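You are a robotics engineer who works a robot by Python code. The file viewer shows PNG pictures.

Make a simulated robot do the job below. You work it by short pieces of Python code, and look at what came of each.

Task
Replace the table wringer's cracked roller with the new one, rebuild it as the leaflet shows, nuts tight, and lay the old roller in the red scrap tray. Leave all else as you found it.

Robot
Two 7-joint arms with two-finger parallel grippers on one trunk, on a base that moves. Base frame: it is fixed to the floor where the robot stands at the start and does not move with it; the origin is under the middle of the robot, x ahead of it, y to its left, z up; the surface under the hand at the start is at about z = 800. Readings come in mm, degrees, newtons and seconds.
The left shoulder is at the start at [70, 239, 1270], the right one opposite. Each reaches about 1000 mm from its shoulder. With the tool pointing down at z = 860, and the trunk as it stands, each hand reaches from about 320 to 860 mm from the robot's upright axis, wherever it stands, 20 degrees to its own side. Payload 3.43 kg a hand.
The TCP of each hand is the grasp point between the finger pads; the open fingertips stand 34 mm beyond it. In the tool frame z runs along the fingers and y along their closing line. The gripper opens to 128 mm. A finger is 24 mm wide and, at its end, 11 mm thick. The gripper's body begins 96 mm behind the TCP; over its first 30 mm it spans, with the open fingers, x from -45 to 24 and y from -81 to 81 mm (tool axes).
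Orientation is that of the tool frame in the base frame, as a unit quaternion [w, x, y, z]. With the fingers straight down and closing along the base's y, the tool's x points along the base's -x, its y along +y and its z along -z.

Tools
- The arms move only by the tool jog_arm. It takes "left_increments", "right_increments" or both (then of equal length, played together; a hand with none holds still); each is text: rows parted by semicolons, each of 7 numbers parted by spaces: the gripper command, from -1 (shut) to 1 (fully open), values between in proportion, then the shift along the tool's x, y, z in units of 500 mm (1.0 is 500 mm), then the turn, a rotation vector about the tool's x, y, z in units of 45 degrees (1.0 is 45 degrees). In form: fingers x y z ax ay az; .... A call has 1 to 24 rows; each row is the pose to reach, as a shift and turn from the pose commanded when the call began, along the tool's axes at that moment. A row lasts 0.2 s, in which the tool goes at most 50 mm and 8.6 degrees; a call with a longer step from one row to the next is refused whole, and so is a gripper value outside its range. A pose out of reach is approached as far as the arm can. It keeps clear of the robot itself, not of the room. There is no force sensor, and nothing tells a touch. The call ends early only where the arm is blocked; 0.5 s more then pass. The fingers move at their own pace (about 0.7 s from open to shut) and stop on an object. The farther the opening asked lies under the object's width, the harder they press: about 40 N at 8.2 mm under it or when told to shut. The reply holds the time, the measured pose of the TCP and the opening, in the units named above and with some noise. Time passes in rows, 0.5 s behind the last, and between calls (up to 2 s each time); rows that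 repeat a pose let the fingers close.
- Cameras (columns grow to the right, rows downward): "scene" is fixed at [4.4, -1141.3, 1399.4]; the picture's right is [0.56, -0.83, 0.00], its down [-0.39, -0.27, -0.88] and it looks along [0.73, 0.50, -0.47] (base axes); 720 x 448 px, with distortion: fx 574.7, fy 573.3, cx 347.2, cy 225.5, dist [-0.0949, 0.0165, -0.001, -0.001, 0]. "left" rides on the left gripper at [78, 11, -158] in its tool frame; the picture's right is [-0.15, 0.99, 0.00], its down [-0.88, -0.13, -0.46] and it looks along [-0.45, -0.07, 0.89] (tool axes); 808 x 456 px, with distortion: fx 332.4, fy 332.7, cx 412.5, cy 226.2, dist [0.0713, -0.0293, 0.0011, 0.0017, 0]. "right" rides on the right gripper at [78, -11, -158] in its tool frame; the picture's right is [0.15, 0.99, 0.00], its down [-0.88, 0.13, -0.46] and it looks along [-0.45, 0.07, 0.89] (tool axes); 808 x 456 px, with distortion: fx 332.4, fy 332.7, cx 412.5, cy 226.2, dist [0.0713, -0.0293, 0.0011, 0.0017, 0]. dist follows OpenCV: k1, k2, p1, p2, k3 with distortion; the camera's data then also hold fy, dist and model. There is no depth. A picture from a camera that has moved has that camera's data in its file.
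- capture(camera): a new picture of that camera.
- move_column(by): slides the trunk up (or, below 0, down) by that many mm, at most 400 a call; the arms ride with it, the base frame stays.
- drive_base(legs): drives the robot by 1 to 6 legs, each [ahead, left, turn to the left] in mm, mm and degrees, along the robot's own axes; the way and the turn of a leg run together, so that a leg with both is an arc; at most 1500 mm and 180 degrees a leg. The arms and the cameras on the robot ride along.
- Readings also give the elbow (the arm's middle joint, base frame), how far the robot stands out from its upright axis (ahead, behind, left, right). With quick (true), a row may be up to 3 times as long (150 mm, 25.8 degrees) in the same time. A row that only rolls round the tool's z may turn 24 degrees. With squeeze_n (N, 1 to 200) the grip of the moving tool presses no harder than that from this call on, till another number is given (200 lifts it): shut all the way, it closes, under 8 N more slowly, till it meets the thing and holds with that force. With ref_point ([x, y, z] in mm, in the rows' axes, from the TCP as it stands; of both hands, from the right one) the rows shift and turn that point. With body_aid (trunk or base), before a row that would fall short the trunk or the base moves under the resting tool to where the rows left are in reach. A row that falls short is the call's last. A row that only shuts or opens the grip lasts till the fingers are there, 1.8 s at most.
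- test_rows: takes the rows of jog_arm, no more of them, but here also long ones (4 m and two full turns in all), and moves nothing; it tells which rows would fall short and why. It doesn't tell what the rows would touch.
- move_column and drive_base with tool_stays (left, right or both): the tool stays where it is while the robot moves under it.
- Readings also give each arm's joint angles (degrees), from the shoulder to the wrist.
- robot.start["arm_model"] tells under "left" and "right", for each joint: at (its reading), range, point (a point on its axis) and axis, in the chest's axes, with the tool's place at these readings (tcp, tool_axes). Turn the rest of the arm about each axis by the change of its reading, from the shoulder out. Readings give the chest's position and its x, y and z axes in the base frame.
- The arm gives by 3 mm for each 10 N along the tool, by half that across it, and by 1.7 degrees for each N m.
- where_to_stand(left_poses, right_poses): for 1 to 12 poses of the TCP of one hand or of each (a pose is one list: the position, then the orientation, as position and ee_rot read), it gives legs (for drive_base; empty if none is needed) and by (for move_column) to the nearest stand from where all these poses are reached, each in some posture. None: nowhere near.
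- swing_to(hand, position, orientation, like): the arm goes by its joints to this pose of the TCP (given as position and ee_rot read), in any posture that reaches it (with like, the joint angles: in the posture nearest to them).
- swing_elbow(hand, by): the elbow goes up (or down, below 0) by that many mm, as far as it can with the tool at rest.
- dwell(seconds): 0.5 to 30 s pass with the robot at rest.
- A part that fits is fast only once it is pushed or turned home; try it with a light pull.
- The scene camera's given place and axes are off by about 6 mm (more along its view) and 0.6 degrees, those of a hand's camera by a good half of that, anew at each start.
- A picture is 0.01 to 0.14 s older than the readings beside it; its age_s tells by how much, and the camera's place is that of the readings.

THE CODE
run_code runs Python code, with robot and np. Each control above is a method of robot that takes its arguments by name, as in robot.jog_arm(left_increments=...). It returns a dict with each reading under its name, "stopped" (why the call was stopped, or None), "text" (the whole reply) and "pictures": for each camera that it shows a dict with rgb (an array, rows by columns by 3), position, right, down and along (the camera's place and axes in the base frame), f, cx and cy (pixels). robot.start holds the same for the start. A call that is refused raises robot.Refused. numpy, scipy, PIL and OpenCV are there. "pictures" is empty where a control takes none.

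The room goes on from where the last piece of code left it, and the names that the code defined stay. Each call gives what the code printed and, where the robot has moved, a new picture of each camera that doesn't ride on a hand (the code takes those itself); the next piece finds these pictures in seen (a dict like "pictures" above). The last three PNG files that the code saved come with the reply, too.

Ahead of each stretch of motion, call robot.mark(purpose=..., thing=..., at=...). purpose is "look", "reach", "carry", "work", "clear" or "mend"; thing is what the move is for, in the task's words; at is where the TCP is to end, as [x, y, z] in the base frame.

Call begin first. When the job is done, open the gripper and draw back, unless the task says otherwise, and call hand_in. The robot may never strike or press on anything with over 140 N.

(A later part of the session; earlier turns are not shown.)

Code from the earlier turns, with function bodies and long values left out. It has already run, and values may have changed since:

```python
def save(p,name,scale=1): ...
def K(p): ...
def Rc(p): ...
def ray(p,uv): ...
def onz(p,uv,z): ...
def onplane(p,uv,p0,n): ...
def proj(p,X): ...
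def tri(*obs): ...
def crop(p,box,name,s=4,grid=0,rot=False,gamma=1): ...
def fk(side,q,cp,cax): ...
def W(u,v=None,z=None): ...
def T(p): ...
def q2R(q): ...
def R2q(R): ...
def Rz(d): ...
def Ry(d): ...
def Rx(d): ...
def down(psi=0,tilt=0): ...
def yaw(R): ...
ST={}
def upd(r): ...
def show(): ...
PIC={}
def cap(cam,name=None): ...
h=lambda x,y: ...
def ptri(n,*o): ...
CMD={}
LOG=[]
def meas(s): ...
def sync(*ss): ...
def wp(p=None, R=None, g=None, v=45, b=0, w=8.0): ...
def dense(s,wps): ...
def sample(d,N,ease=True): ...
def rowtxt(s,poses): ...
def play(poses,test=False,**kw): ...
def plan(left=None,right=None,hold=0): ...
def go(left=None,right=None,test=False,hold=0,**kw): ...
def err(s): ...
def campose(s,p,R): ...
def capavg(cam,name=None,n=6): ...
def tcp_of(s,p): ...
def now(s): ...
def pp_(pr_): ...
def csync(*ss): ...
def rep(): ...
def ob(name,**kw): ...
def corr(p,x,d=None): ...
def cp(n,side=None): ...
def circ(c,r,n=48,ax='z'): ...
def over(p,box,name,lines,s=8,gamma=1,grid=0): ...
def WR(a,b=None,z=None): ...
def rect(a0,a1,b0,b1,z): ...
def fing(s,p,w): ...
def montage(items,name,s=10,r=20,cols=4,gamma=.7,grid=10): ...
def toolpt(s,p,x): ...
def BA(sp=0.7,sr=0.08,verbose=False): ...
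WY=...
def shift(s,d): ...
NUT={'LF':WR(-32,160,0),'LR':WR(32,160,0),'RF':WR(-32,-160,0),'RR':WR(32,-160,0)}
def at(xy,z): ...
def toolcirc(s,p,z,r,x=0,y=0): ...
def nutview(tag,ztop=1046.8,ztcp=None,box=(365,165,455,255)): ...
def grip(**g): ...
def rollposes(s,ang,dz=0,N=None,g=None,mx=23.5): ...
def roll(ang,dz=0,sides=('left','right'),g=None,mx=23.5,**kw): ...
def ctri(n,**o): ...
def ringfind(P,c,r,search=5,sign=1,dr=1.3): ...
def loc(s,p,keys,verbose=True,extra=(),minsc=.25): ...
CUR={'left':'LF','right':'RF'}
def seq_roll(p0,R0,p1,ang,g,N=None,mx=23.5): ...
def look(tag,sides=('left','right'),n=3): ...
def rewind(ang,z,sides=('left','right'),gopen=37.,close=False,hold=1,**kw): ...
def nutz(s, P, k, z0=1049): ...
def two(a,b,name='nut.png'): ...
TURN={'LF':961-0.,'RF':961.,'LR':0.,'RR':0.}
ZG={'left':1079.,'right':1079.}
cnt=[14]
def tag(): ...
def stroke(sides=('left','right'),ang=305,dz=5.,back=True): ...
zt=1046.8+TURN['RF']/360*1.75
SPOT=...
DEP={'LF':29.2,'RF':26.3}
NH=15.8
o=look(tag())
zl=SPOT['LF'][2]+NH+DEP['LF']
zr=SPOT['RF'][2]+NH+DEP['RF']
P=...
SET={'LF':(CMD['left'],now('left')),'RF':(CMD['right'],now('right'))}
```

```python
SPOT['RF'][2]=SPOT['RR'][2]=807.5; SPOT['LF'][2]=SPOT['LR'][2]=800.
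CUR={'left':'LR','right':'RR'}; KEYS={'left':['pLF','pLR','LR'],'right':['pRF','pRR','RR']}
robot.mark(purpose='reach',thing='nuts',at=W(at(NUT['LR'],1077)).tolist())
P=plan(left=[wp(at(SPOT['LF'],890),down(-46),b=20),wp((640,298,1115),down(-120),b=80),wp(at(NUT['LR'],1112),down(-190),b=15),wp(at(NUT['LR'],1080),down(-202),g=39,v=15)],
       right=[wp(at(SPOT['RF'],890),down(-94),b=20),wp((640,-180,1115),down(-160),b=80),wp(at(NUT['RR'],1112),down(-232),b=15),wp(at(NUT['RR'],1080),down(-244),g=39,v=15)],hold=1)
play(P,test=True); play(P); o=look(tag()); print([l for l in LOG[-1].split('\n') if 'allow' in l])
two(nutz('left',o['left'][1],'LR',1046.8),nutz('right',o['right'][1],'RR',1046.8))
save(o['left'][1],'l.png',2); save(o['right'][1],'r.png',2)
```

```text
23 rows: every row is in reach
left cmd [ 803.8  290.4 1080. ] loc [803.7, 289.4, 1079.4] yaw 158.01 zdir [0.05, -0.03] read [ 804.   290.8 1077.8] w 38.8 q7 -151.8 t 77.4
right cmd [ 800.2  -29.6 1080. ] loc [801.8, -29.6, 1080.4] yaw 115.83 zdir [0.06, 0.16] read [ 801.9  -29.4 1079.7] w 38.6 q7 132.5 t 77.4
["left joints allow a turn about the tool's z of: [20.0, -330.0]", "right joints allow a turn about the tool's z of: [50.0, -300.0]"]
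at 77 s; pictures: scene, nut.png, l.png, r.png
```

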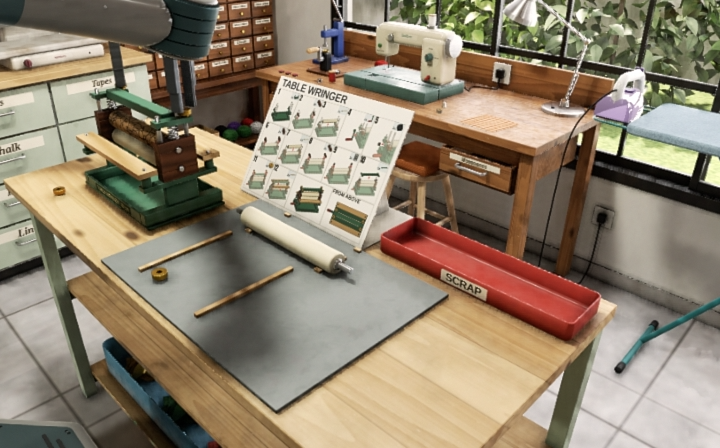

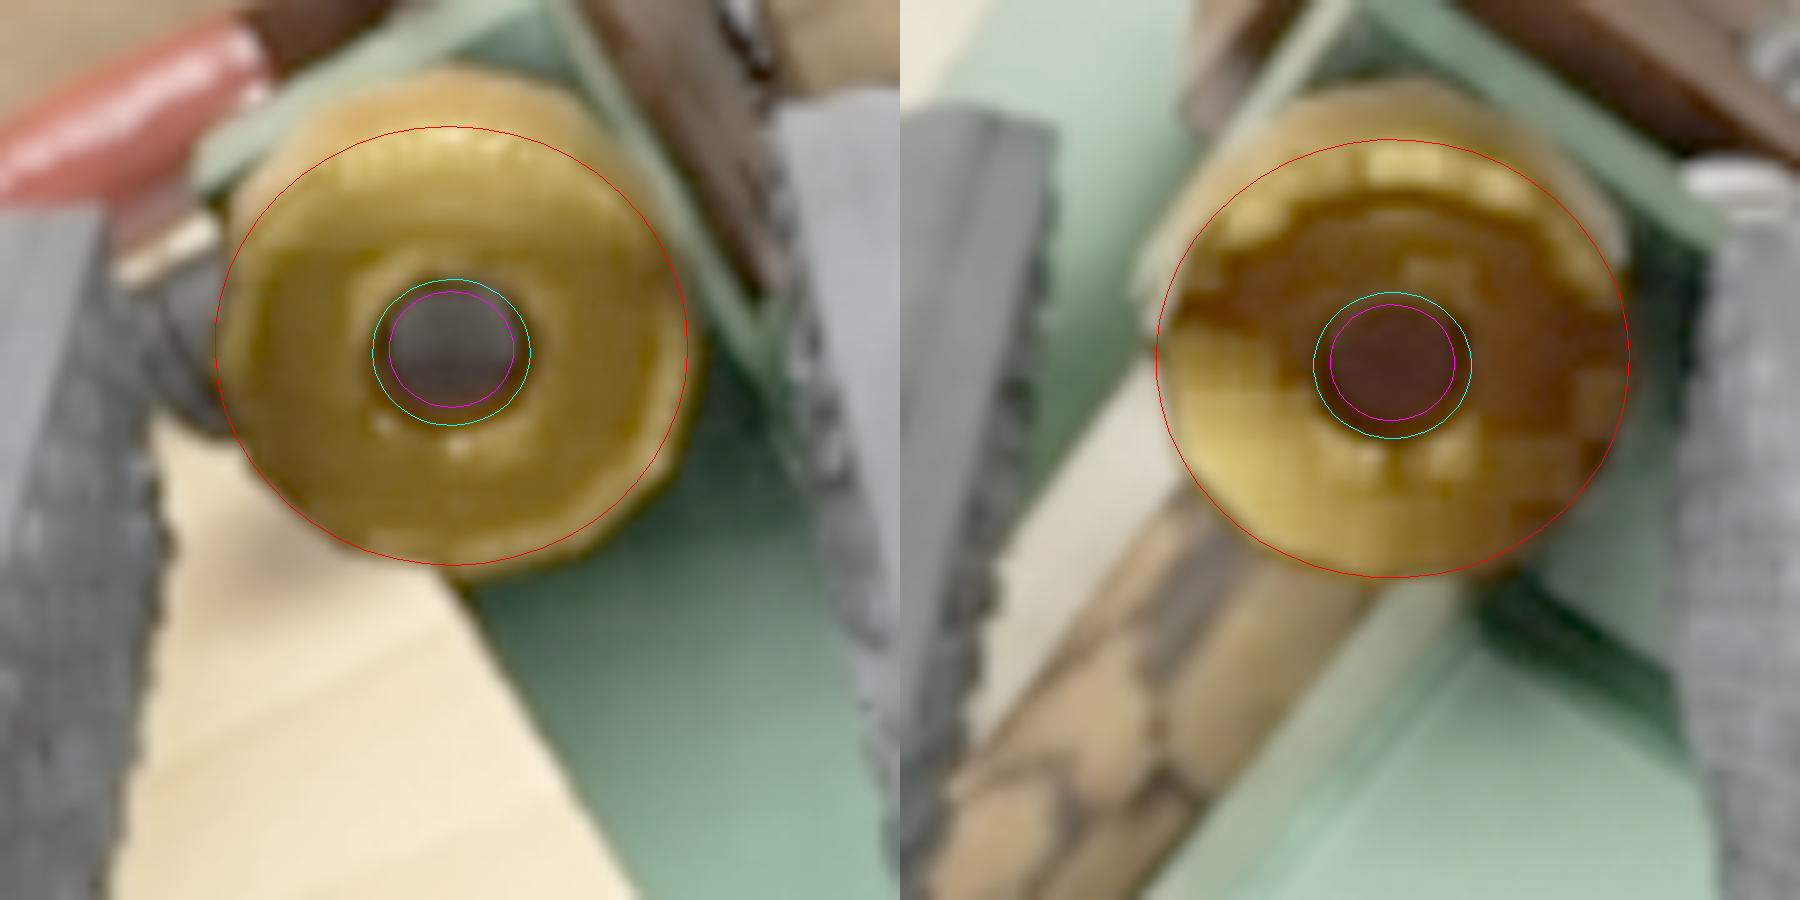

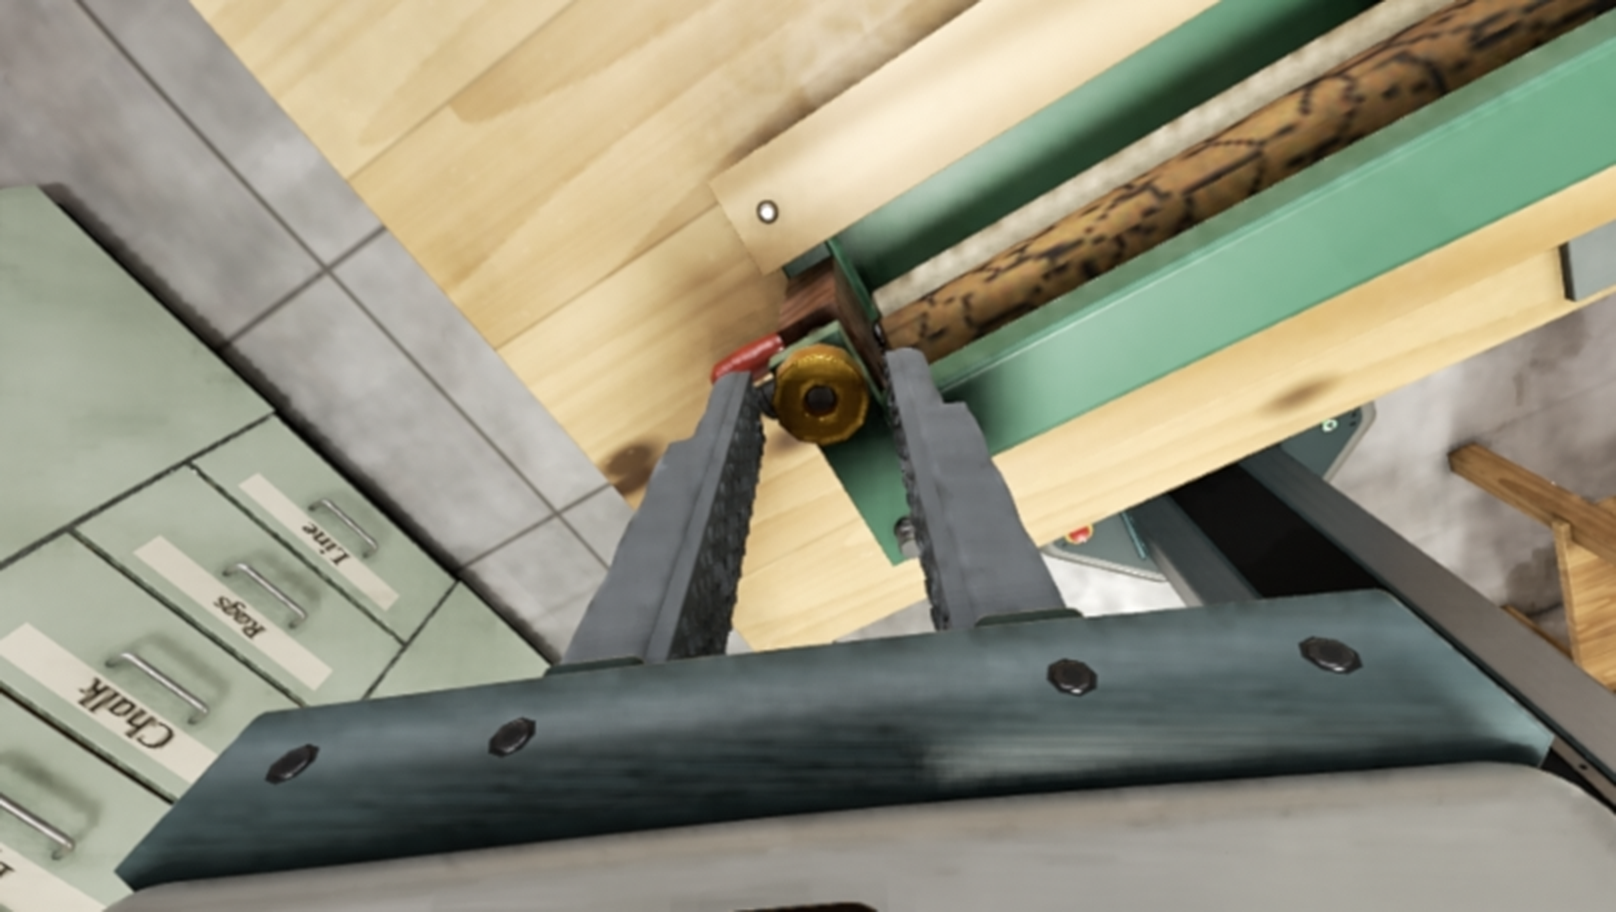

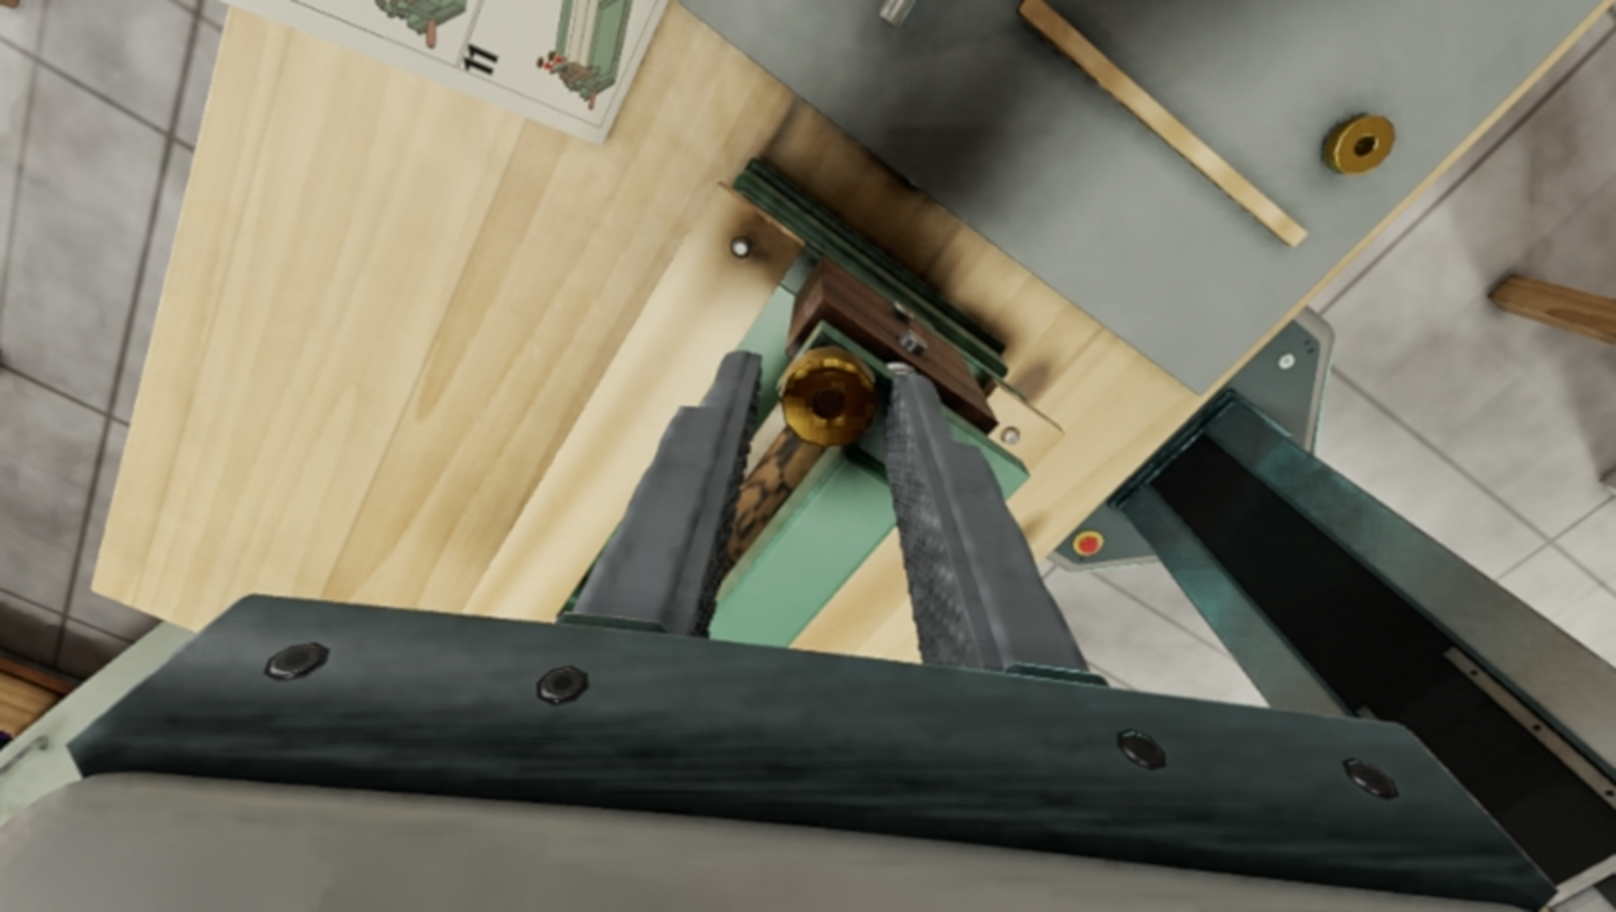

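```python
shift('left',(-.1,-.8,-.5)); shift('right',(1.3,0,.3))
robot.mark(purpose='work',thing='nuts',at=W(at(NUT['LR'],1084)).tolist())
Rr=down(-254)
play({'left':[(W(at(NUT['LR'],1078.2)),CMD['left'][1],39.),(W(at(NUT['LR'],1077.1)),CMD['left'][1],39.)]+[(W(at(NUT['LR'],1077.1)),CMD['left'][1],0.)],
      'right':[(W(at(NUT['RR'],1078.2)),down(-249),39.),(W(at(NUT['RR'],1077.1)),Rr,39.)]+[(W(at(NUT['RR'],1077.1)),Rr,0.)]})
a=look(tag()); i1=nutz('left',a['left'][1],'LR',1046.8); i2=nutz('right',a['right'][1],'RR',1046.8); two(i1,i2,'a.png')
assert all(1076<a[s][0][0][2]<1078.6 for s in a)
KEYS={'left':['pLF','pLR'],'right':['pRF','pRR']}
roll(305,dz=2,mx=21); o=look(tag()); TURN['LR']=TURN['RR']=305
two(nutz('left',o['left'][1],'LR',1048.1),nutz('right',o['right'][1],'RR',1048.1))
crop(cap('scene'),(70,70,240,170),'b.png',8)
```

```text
left cmd [ 803.8  290.4 1077.1] loc [803.8, 290.5, 1077.9] yaw 158.00 zdir [-0.02, -0.25] read [ 804.8  290.4 1073.9] w 27.2 q7 -152.2 t 78.7
right cmd [ 800.2  -29.6 1077.1] loc [799.7, -29.1, 1077.7] yaw 105.99 zdir [0.2, 0.07] read [ 800.2  -28.8 1075.9] w 26.8 q7 142.5 t 78.7
left cmd [ 803.8  290.4 1079.1] loc [803.5, 290.7, 1078.2] yaw 102.86 zdir [0.12, -0.26] read [ 804.5  292.  1076.4] w 27.2 q7 150.6 t 82.5
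right cmd [ 800.2  -29.6 1079.1] loc [800.0, -29.0, 1078.2] yaw 50.86 zdir [0.09, 0.39] read [ 801.2  -28.6 1077.7] w 26.8 q7 -159.3 t 82.5
at 83 s; pictures: scene, a.png, nut.png, b.png
```

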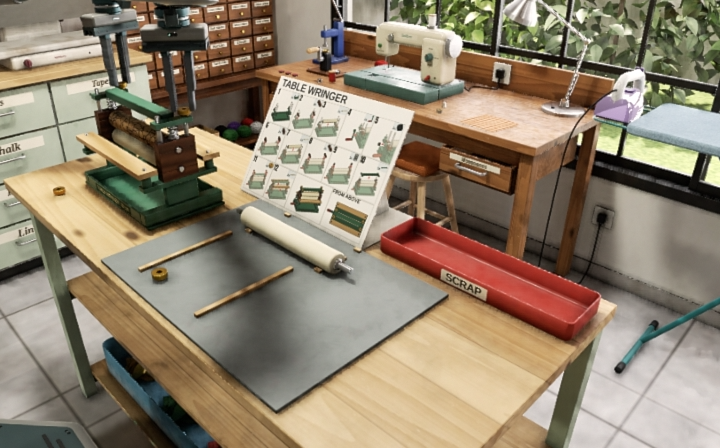

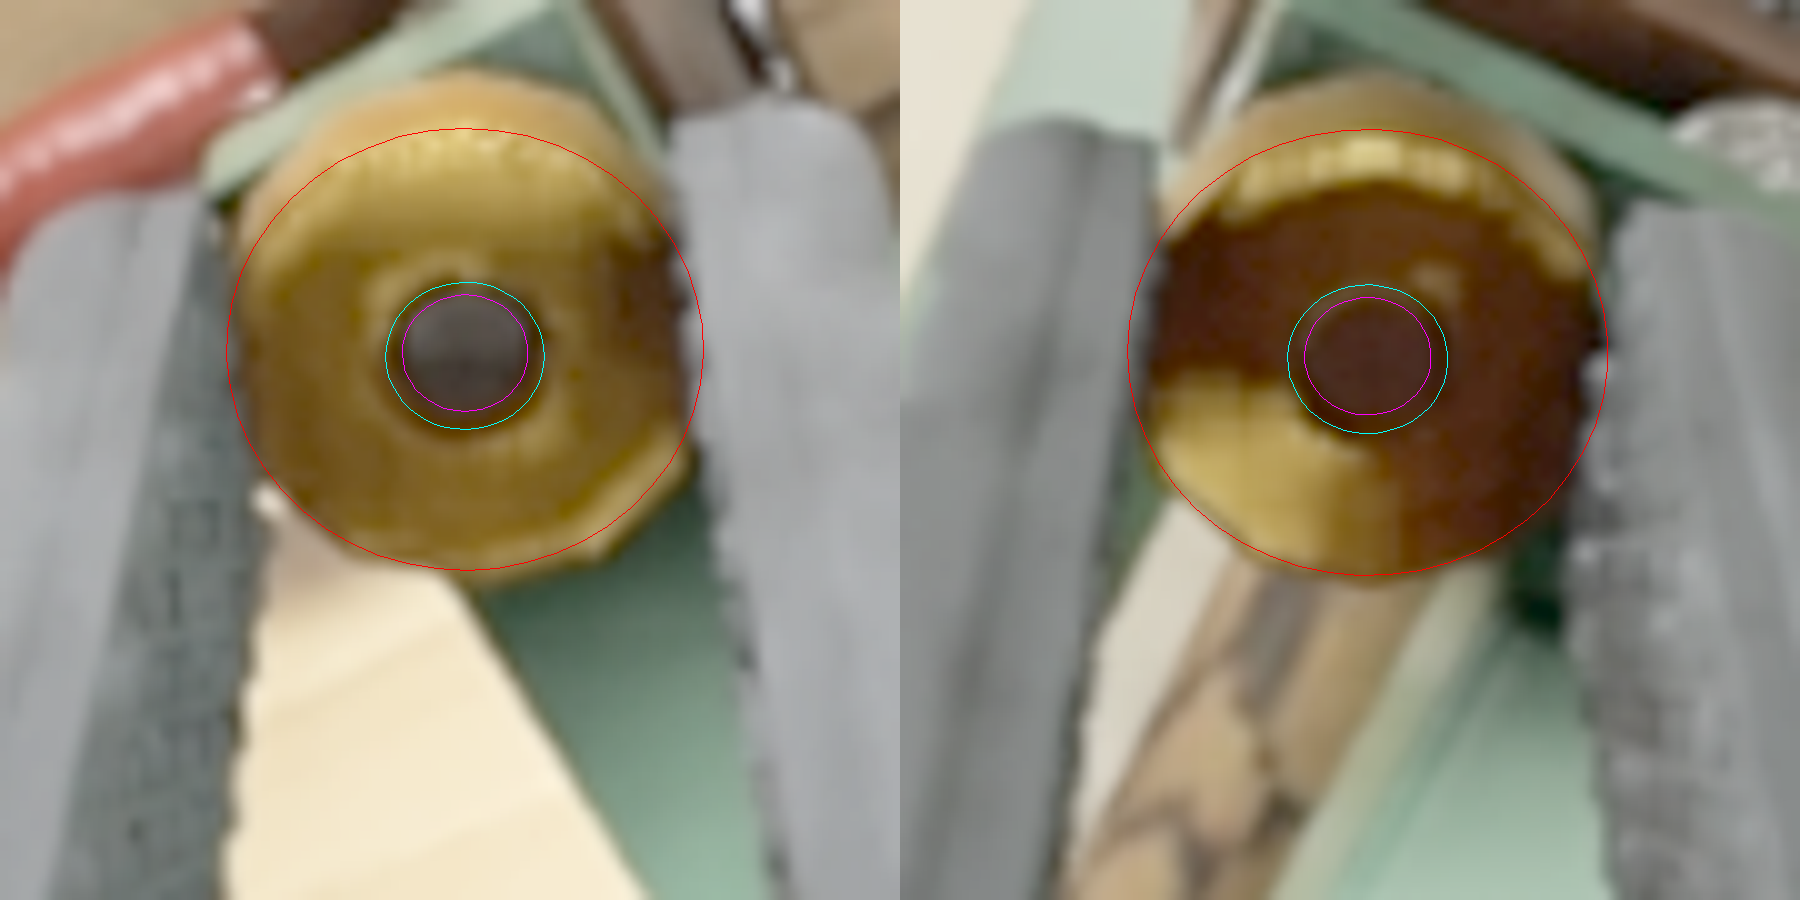

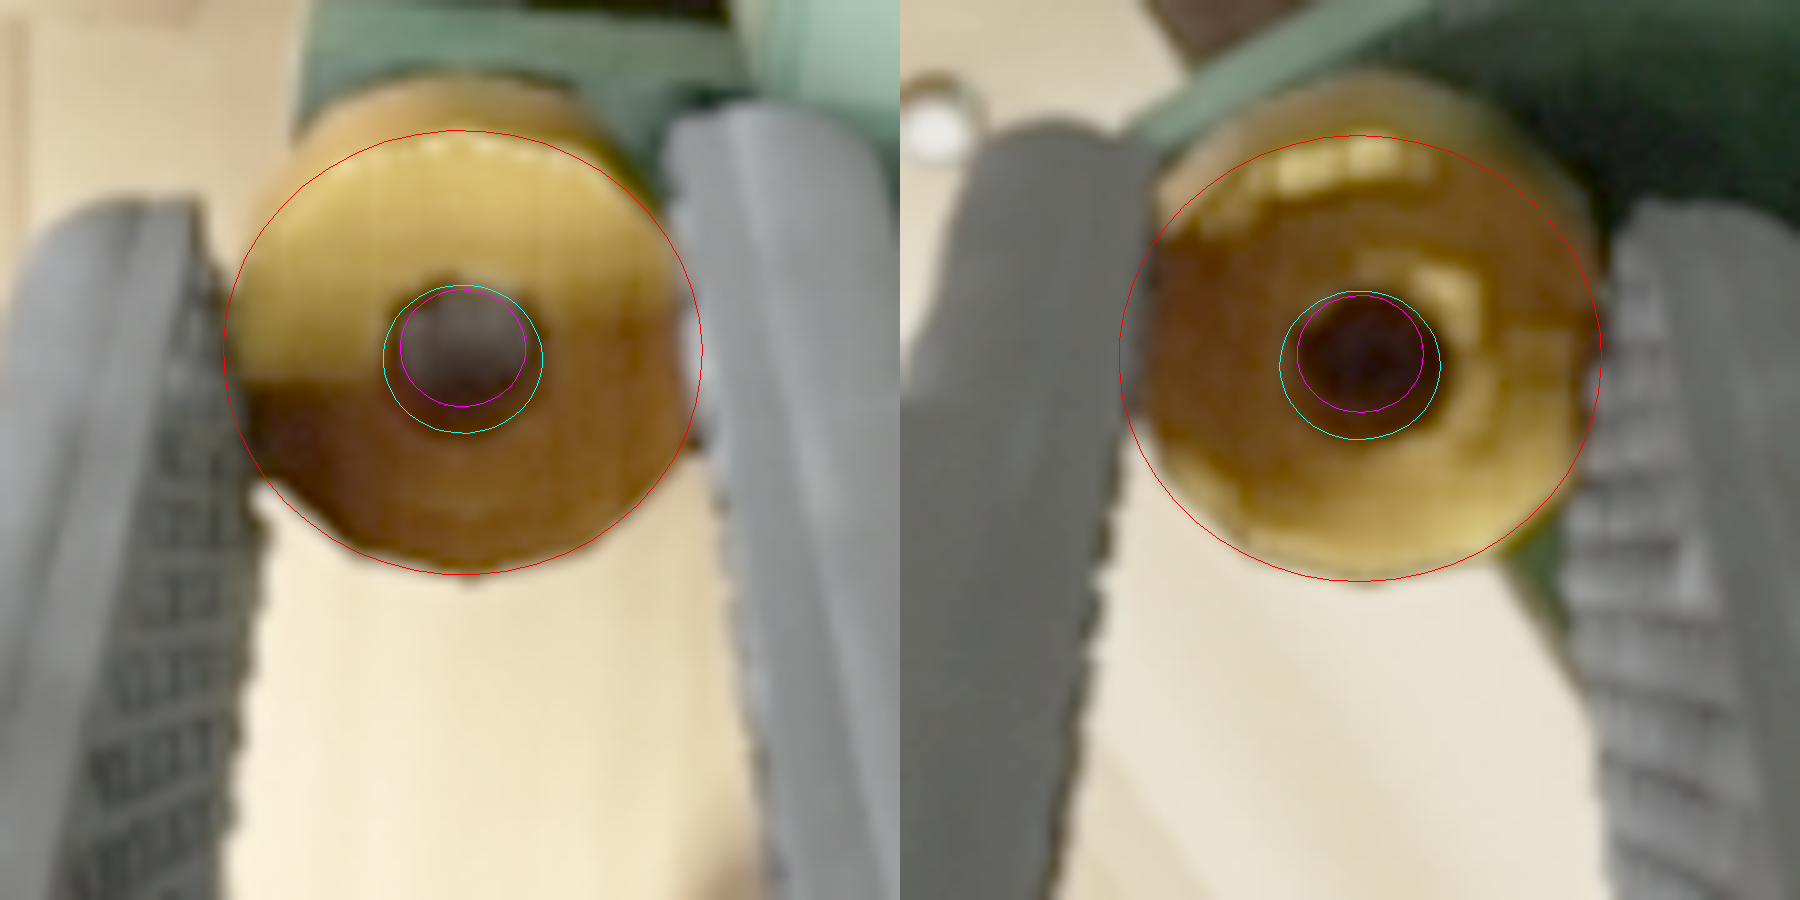

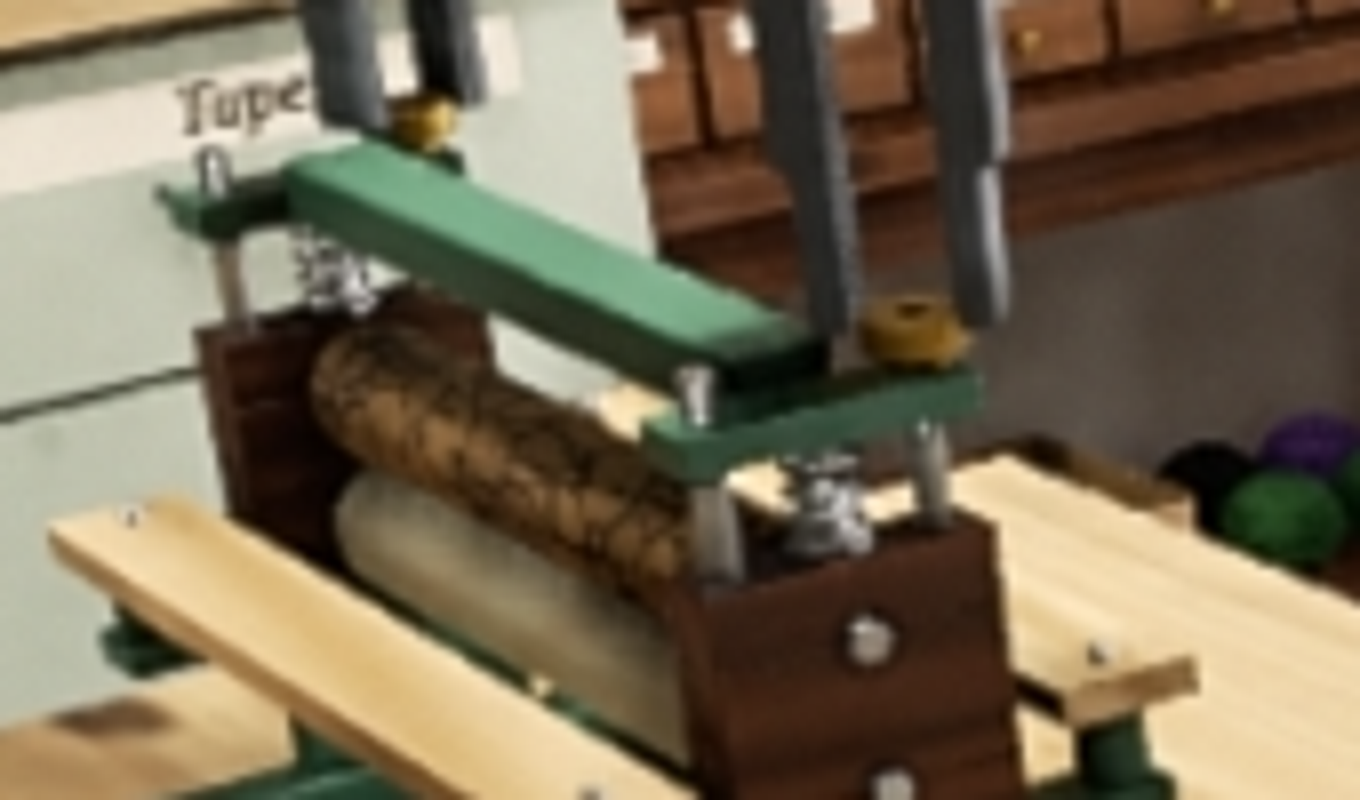

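```python
ZG={'left':1078.,'right':1078.}
for i in range(4):
    res,o=stroke(dz=2 if i<3 else 5)
    for s in ZG: ZG[s]+=.9
    if any(r>3.6 or f>3 for r,f in res.values()): break
zt=1046.8+TURN['RR']/360*1.5
two(nutz('left',o['left'][1],'LR',zt),nutz('right',o['right'][1],'RR',zt)); print(zt)
crop(cap('scene'),(70,70,240,170),'b.png',8)
```

```text
left cmd [ 803.8  290.4 1078. ] loc [804.2, 290.1, 1077.4] yaw 157.71 zdir [-0.27, -0.03] read [ 806.  291. 1076.] w 27.8 q7 -152.5 t 86.9
right cmd [ 800.2  -29.6 1078. ] loc [799.8, -29.3, 1079.1] yaw 105.79 zdir [0.18, -0.15] read [ 801.1  -28.7 1077.2] w 27.9 q7 142.7 t 86.9
left cmd [ 803.8  290.4 1080. ] loc [803.4, 290.5, 1078.2] yaw 102.82 zdir [0.29, -0.46] read [ 804.7  289.7 1078.8] w 27.5 q7 150.6 t 90.5
right cmd [ 800.2  -29.6 1080. ] loc [799.6, -29.9, 1079.9] yaw 51.01 zdir [0.2, 0.14] read [ 799.1  -30.1 1078.9] w 26.9 q7 -159.2 t 90.5
   LR turns 1.69 rise 0.8 off 0.4
   RR turns 1.69 rise 0.7 off 0.6
left cmd [ 803.8  290.4 1078.9] loc [803.9, 290.2, 1078.4] yaw 157.77 zdir [-0.19, -0.12] read [ 805.1  290.9 1078. ] w 28.8 q7 -152.6 t 95.0
right cmd [ 800.2  -29.6 1078.9] loc [800.1, -30.2, 1078.9] yaw 105.69 zdir [0.11, 0.02] read [ 801.8  -30.4 1077.5] w 28.6 q7 142.6 t 95.0
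left cmd [ 803.8  290.4 1080.9] loc [803.9, 290.5, 1079.0] yaw 103.01 zdir [-0.11, -0.15] read [ 804.7  289.5 1078.4] w 28.8 q7 151.0 t 98.6
right cmd [ 800.2  -29.6 1080.9] loc [799.1, -29.8, 1080.0] yaw 50.74 zdir [0.24, 0.25] read [ 800.1  -30.4 1079.7] w 28.0 q7 -159.0 t 98.6
   LR turns 2.54 rise 0.6 off 0.1
   RR turns 2.54 rise 1.2 off 1.1
left cmd [ 803.8  290.4 1079.8] loc [803.4, 290.5, 1078.2] yaw 157.79 zdir [0.27, -0.31] read [ 803.3  291.1 1076.9] w 28.7 q7 -152.4 t 103.0
right cmd [ 800.2  -29.6 1079.8] loc [799.7, -29.4, 1079.9] yaw 105.81 zdir [0.24, -0.05] read [ 800.6  -29.2 1079.4] w 29.1 q7 142.9 t 103.0
left cmd [ 803.8  290.4 1081.8] loc [803.8, 290.5, 1079.5] yaw 102.86 zdir [-0.07, -0.02] read [ 805.7  291.5 1078.3] w 28.7 q7 151.1 t 106.6
right cmd [ 800.2  -29.6 1081.8] loc [799.9, -29.1, 1080.1] yaw 50.69 zdir [-0.0, 0.21] read [ 801.2  -29.6 1079.8] w 29.1 q7 -159.1 t 106.6
   LR turns 3.39 rise 1.3 off 0.1
   RR turns 3.39 rise 0.2 off 0.6
left cmd [ 803.8  290.4 1080.7] loc [804.2, 289.9, 1079.8] yaw 158.02 zdir [-0.1, -0.04] read [ 805.8  291.2 1078.4] w 27.9 q7 -152.3 t 111.0
right cmd [ 800.2  -29.6 1080.7] loc [799.7, -29.1, 1080.9] yaw 105.87 zdir [0.26, 0.02] read [ 801.2  -29.  1079.6] w 28.5 q7 143.2 t 111.0
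left cmd [ 803.8  290.4 1085.7] loc [803.7, 290.4, 1084.9] yaw 103.00 zdir [0.08, -0.31] read [ 804.9  291.4 1084.3] w 26.9 q7 151.1 t 114.6
right cmd [ 800.2  -29.6 1085.7] loc [799.4, -29.5, 1085.3] yaw 50.92 zdir [0.29, 0.12] read [ 800.   -29.3 1085.4] w 28.5 q7 -159.0 t 114.6
   LR turns 4.24 rise 5.1 off 0.1
   RR turns 4.24 rise 4.4 off 0.9
1053.1541666666667
at 115 s; pictures: scene, nut.png, b.png
```

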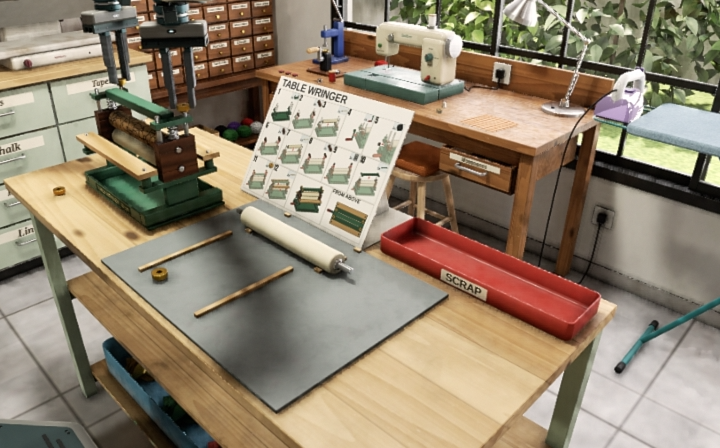

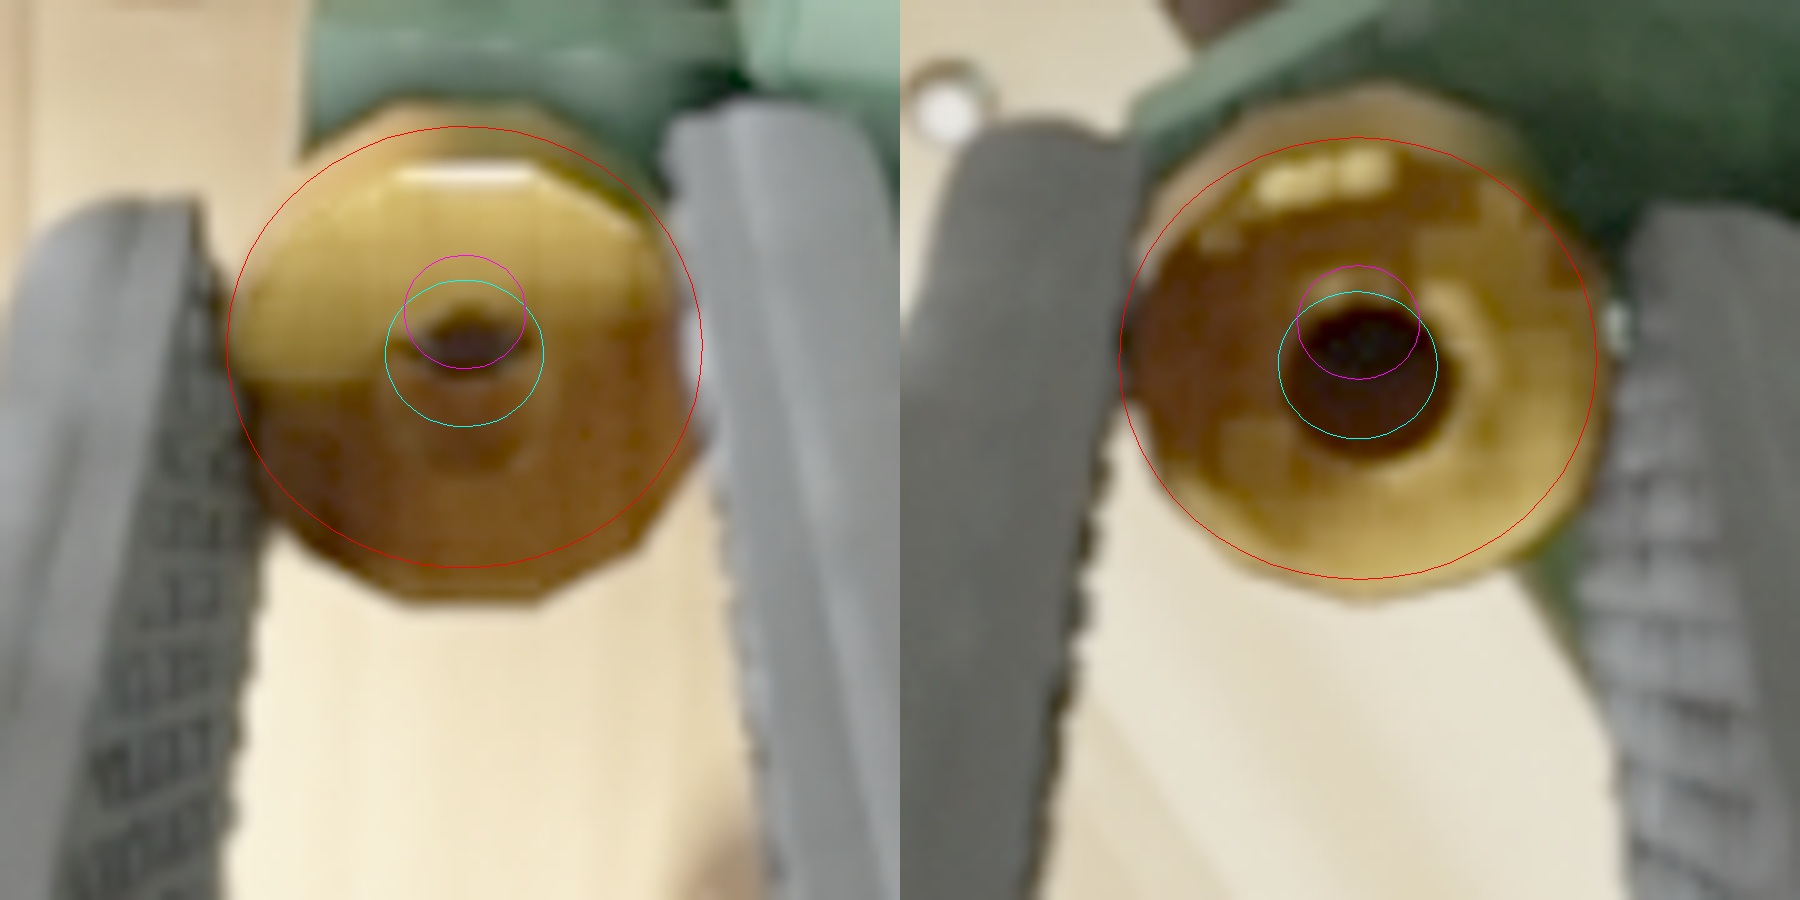

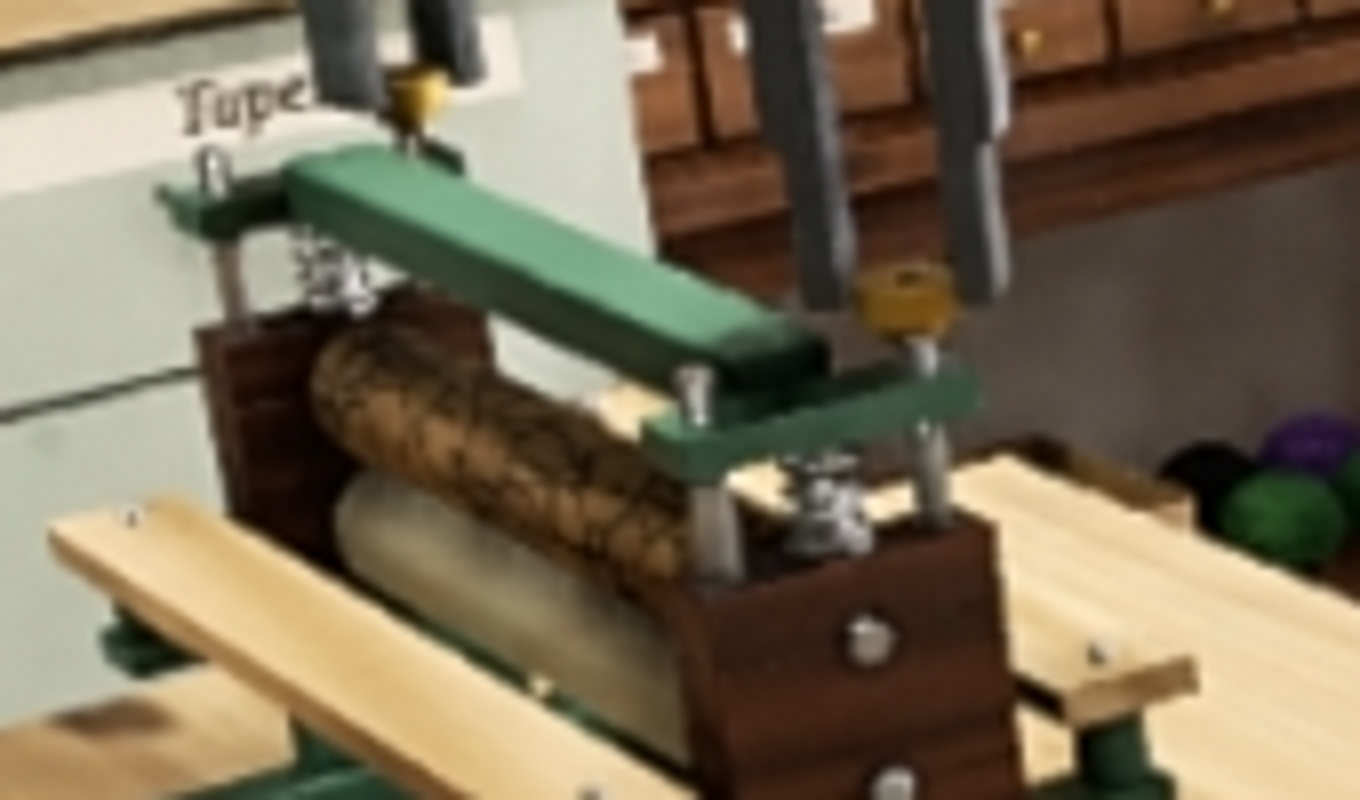

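```python
robot.mark(purpose='carry',thing='nuts',at=W(at(SPOT['LR'],842)).tolist())
P=plan(left=[wp(at(NUT['LR'],1108),v=10,b=3),wp((625,365,1105),down(50),b=70),wp(at(SPOT['LR'],900),down(8),b=20),wp(at(SPOT['LR'],853),down(0),v=25)],
       right=[wp(at(NUT['RR'],1108),v=10,b=3),wp((640,-260,1090),down(-20),b=80),wp(at(SPOT['RR'],910),down(-80),b=20),wp(at(SPOT['RR'],864),down(-90),v=25)])
play(P,test=True); play(P); rep()
go(left=[wp(at(SPOT['LR'],842),v=5)],right=[wp(at(SPOT['RR'],853.3),v=5)]); rep()
robot.mark(purpose='clear',thing='nuts',at=W(at(SPOT['LR'],900)).tolist())
grip(left=42,right=42); rep()
SET.update({'LR':(CMD['left'],now('left')),'RR':(CMD['right'],now('right'))})
nutview('D',ztop=0,ztcp=28)
```

```text
22 rows: every row is in reach
left cmd [600.0, 375.0, 853.0] yaw 0.00 zdir [0.0, 0.0] | cam [602.1, 376.7, 852.7] yaw 0.11 zdir [-0.24, -0.14] | read [602.9 375.1 851.3] w 26.9 q [45.5, 63.2, -85.6, 111.2, 56.7, -65.4, 55.1]
right cmd [590.0, -315.0, 864.0] yaw -90.00 zdir [0.0, 0.0] | cam [589.8, -315.0, 862.9] yaw -89.92 zdir [0.09, 0.37] | read [ 590.4 -316.   861.5] w 28.5 q [53.4, 57.8, -95.6, 116.9, -126.1, 67.8, -23.2]
t 120.4
left cmd [600.0, 375.0, 842.0] yaw 0.00 zdir [0.0, 0.0] | cam [600.3, 375.9, 842.8] yaw 0.08 zdir [-0.32, -0.12] | read [601.5 376.2 840.9] w 26.9 q [45.7, 62.4, -86.9, 109.9, 56.3, -64.3, 55.2]
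right cmd [590.0, -315.0, 853.3] yaw -90.00 zdir [0.0, 0.0] | cam [591.2, -316.1, 852.2] yaw -89.92 zdir [-0.01, 0.31] | read [ 590.6 -314.8  852.8] w 28.5 q [52.5, 57.1, -95.8, 115.3, -126.8, 66.7, -23.5]
t 121.6
left cmd [600.0, 375.0, 842.0] yaw 0.00 zdir [0.0, 0.0] | cam [601.0, 376.3, 840.1] yaw 0.23 zdir [0.04, -0.15] | read [603.2 375.7 838.1] w 41.8 q [45.3, 62.5, -87.0, 109.9, 55.5, -63.8, 55.5]
right cmd [590.0, -315.0, 853.3] yaw -90.00 zdir [0.0, 0.0] | cam [590.5, -315.7, 852.3] yaw -89.90 zdir [0.01, 0.38] | read [ 590.6 -316.9  851.7] w 42.5 q [52.5, 57.2, -95.7, 115.3, -126.8, 66.7, -23.5]
t 122.3
at 122 s; pictures: scene, nut.png
```

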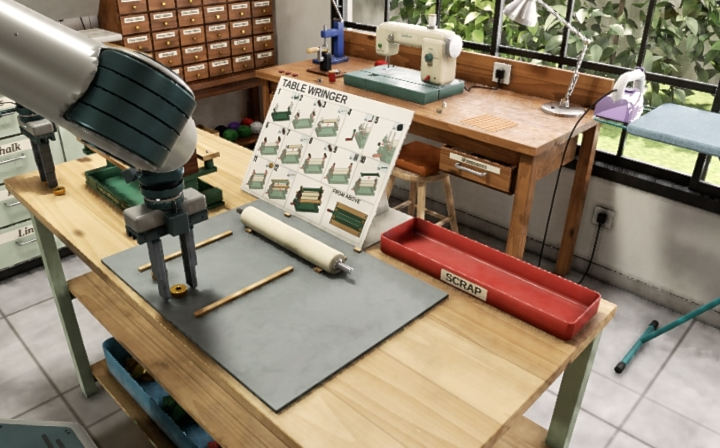

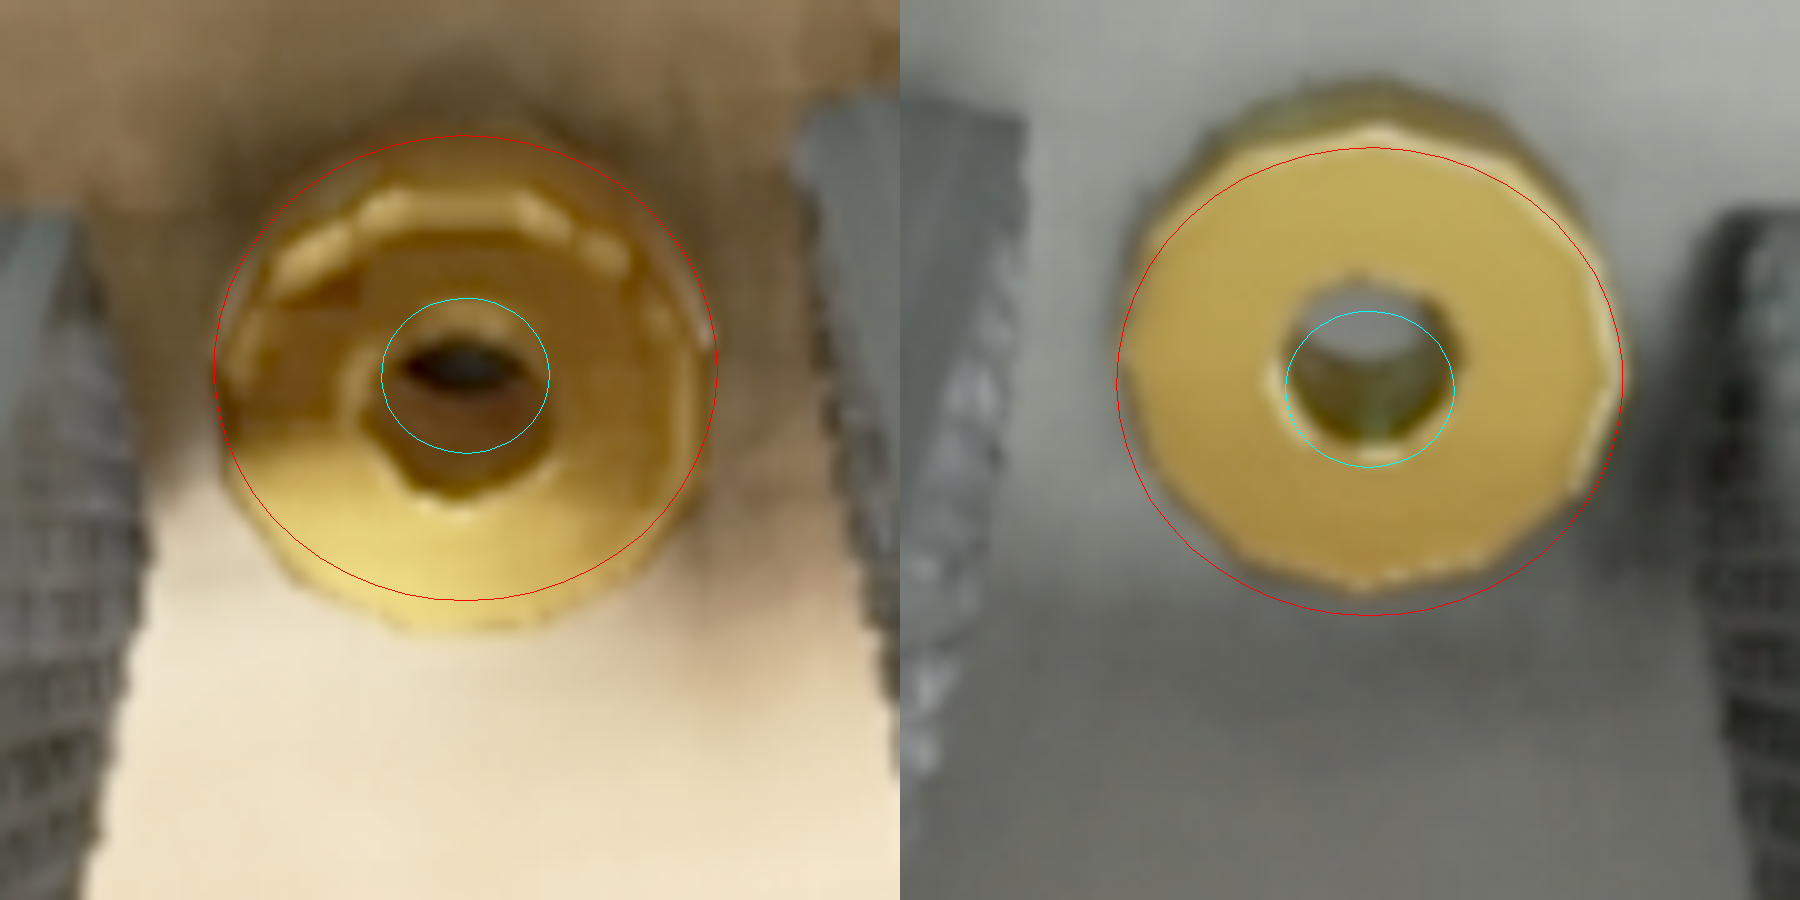

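```python
BC=WR(0,0,0); PSB=-90+WY
robot.mark(purpose='reach',thing='top bar',at=W(at(BC,1053)).tolist())
P=plan(left=[wp(at(SPOT['LR'],900),b=25),wp((640,378,1100),down(5),b=70),wp((745,372,1112),down(8),g=44)],
       right=[wp(at(SPOT['RR'],905),b=25),wp((650,-140,1125),b=100),wp(at(BC,1125),down(PSB),g=52,b=20),wp(at(BC,1085),v=20)])
play(P,test=True); play(P); rep()
save(capavg('left','lE'),'l.png',2); save(capavg('right','rE'),'r.png',2)
ol=loc('left',PIC['lE'],['pLF','pLR','pRF','pRR']); orr=loc('right',PIC['rE'],['pLF','pLR','pRF','pRR'])
```

```text
17 rows: every row is in reach
left cmd [745.0, 372.0, 1112.0] yaw 8.00 zdir [0.0, 0.0] | cam [744.6, 374.8, 1112.7] yaw 7.95 zdir [0.09, -0.2] | read [ 746.7  373.4 1110.1] w 43.3 q [72.6, 59.6, -73.8, 106.5, 81.7, -93.2, 53.7]
right cmd [770.0, 130.7, 1085.0] yaw -90.64 zdir [0.0, 0.0] | cam [768.5, 131.6, 1085.6] yaw -90.91 zdir [0.2, 0.24] | read [ 768.6  130.7 1086.4] w 51.5 q [79.1, -2.0, -85.8, 77.1, -102.1, 91.7, -11.1]
t 127.2
left loc [745.6, 374.4, 1112.9] yaw 7.95 zdir [0.11, -0.21] d [ 1.  -0.4  0.2] [('pLF', np.float64(0.64), [-0.0, 0.0])]
right loc [768.6, 130.2, 1086.7] yaw -90.92 zdir [0.21, 0.21] d [ 0.1 -1.3  1. ] [('pRR', np.float64(0.31), [-0.0, 0.0])]
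at 127 s; pictures: scene, l.png, r.png
```

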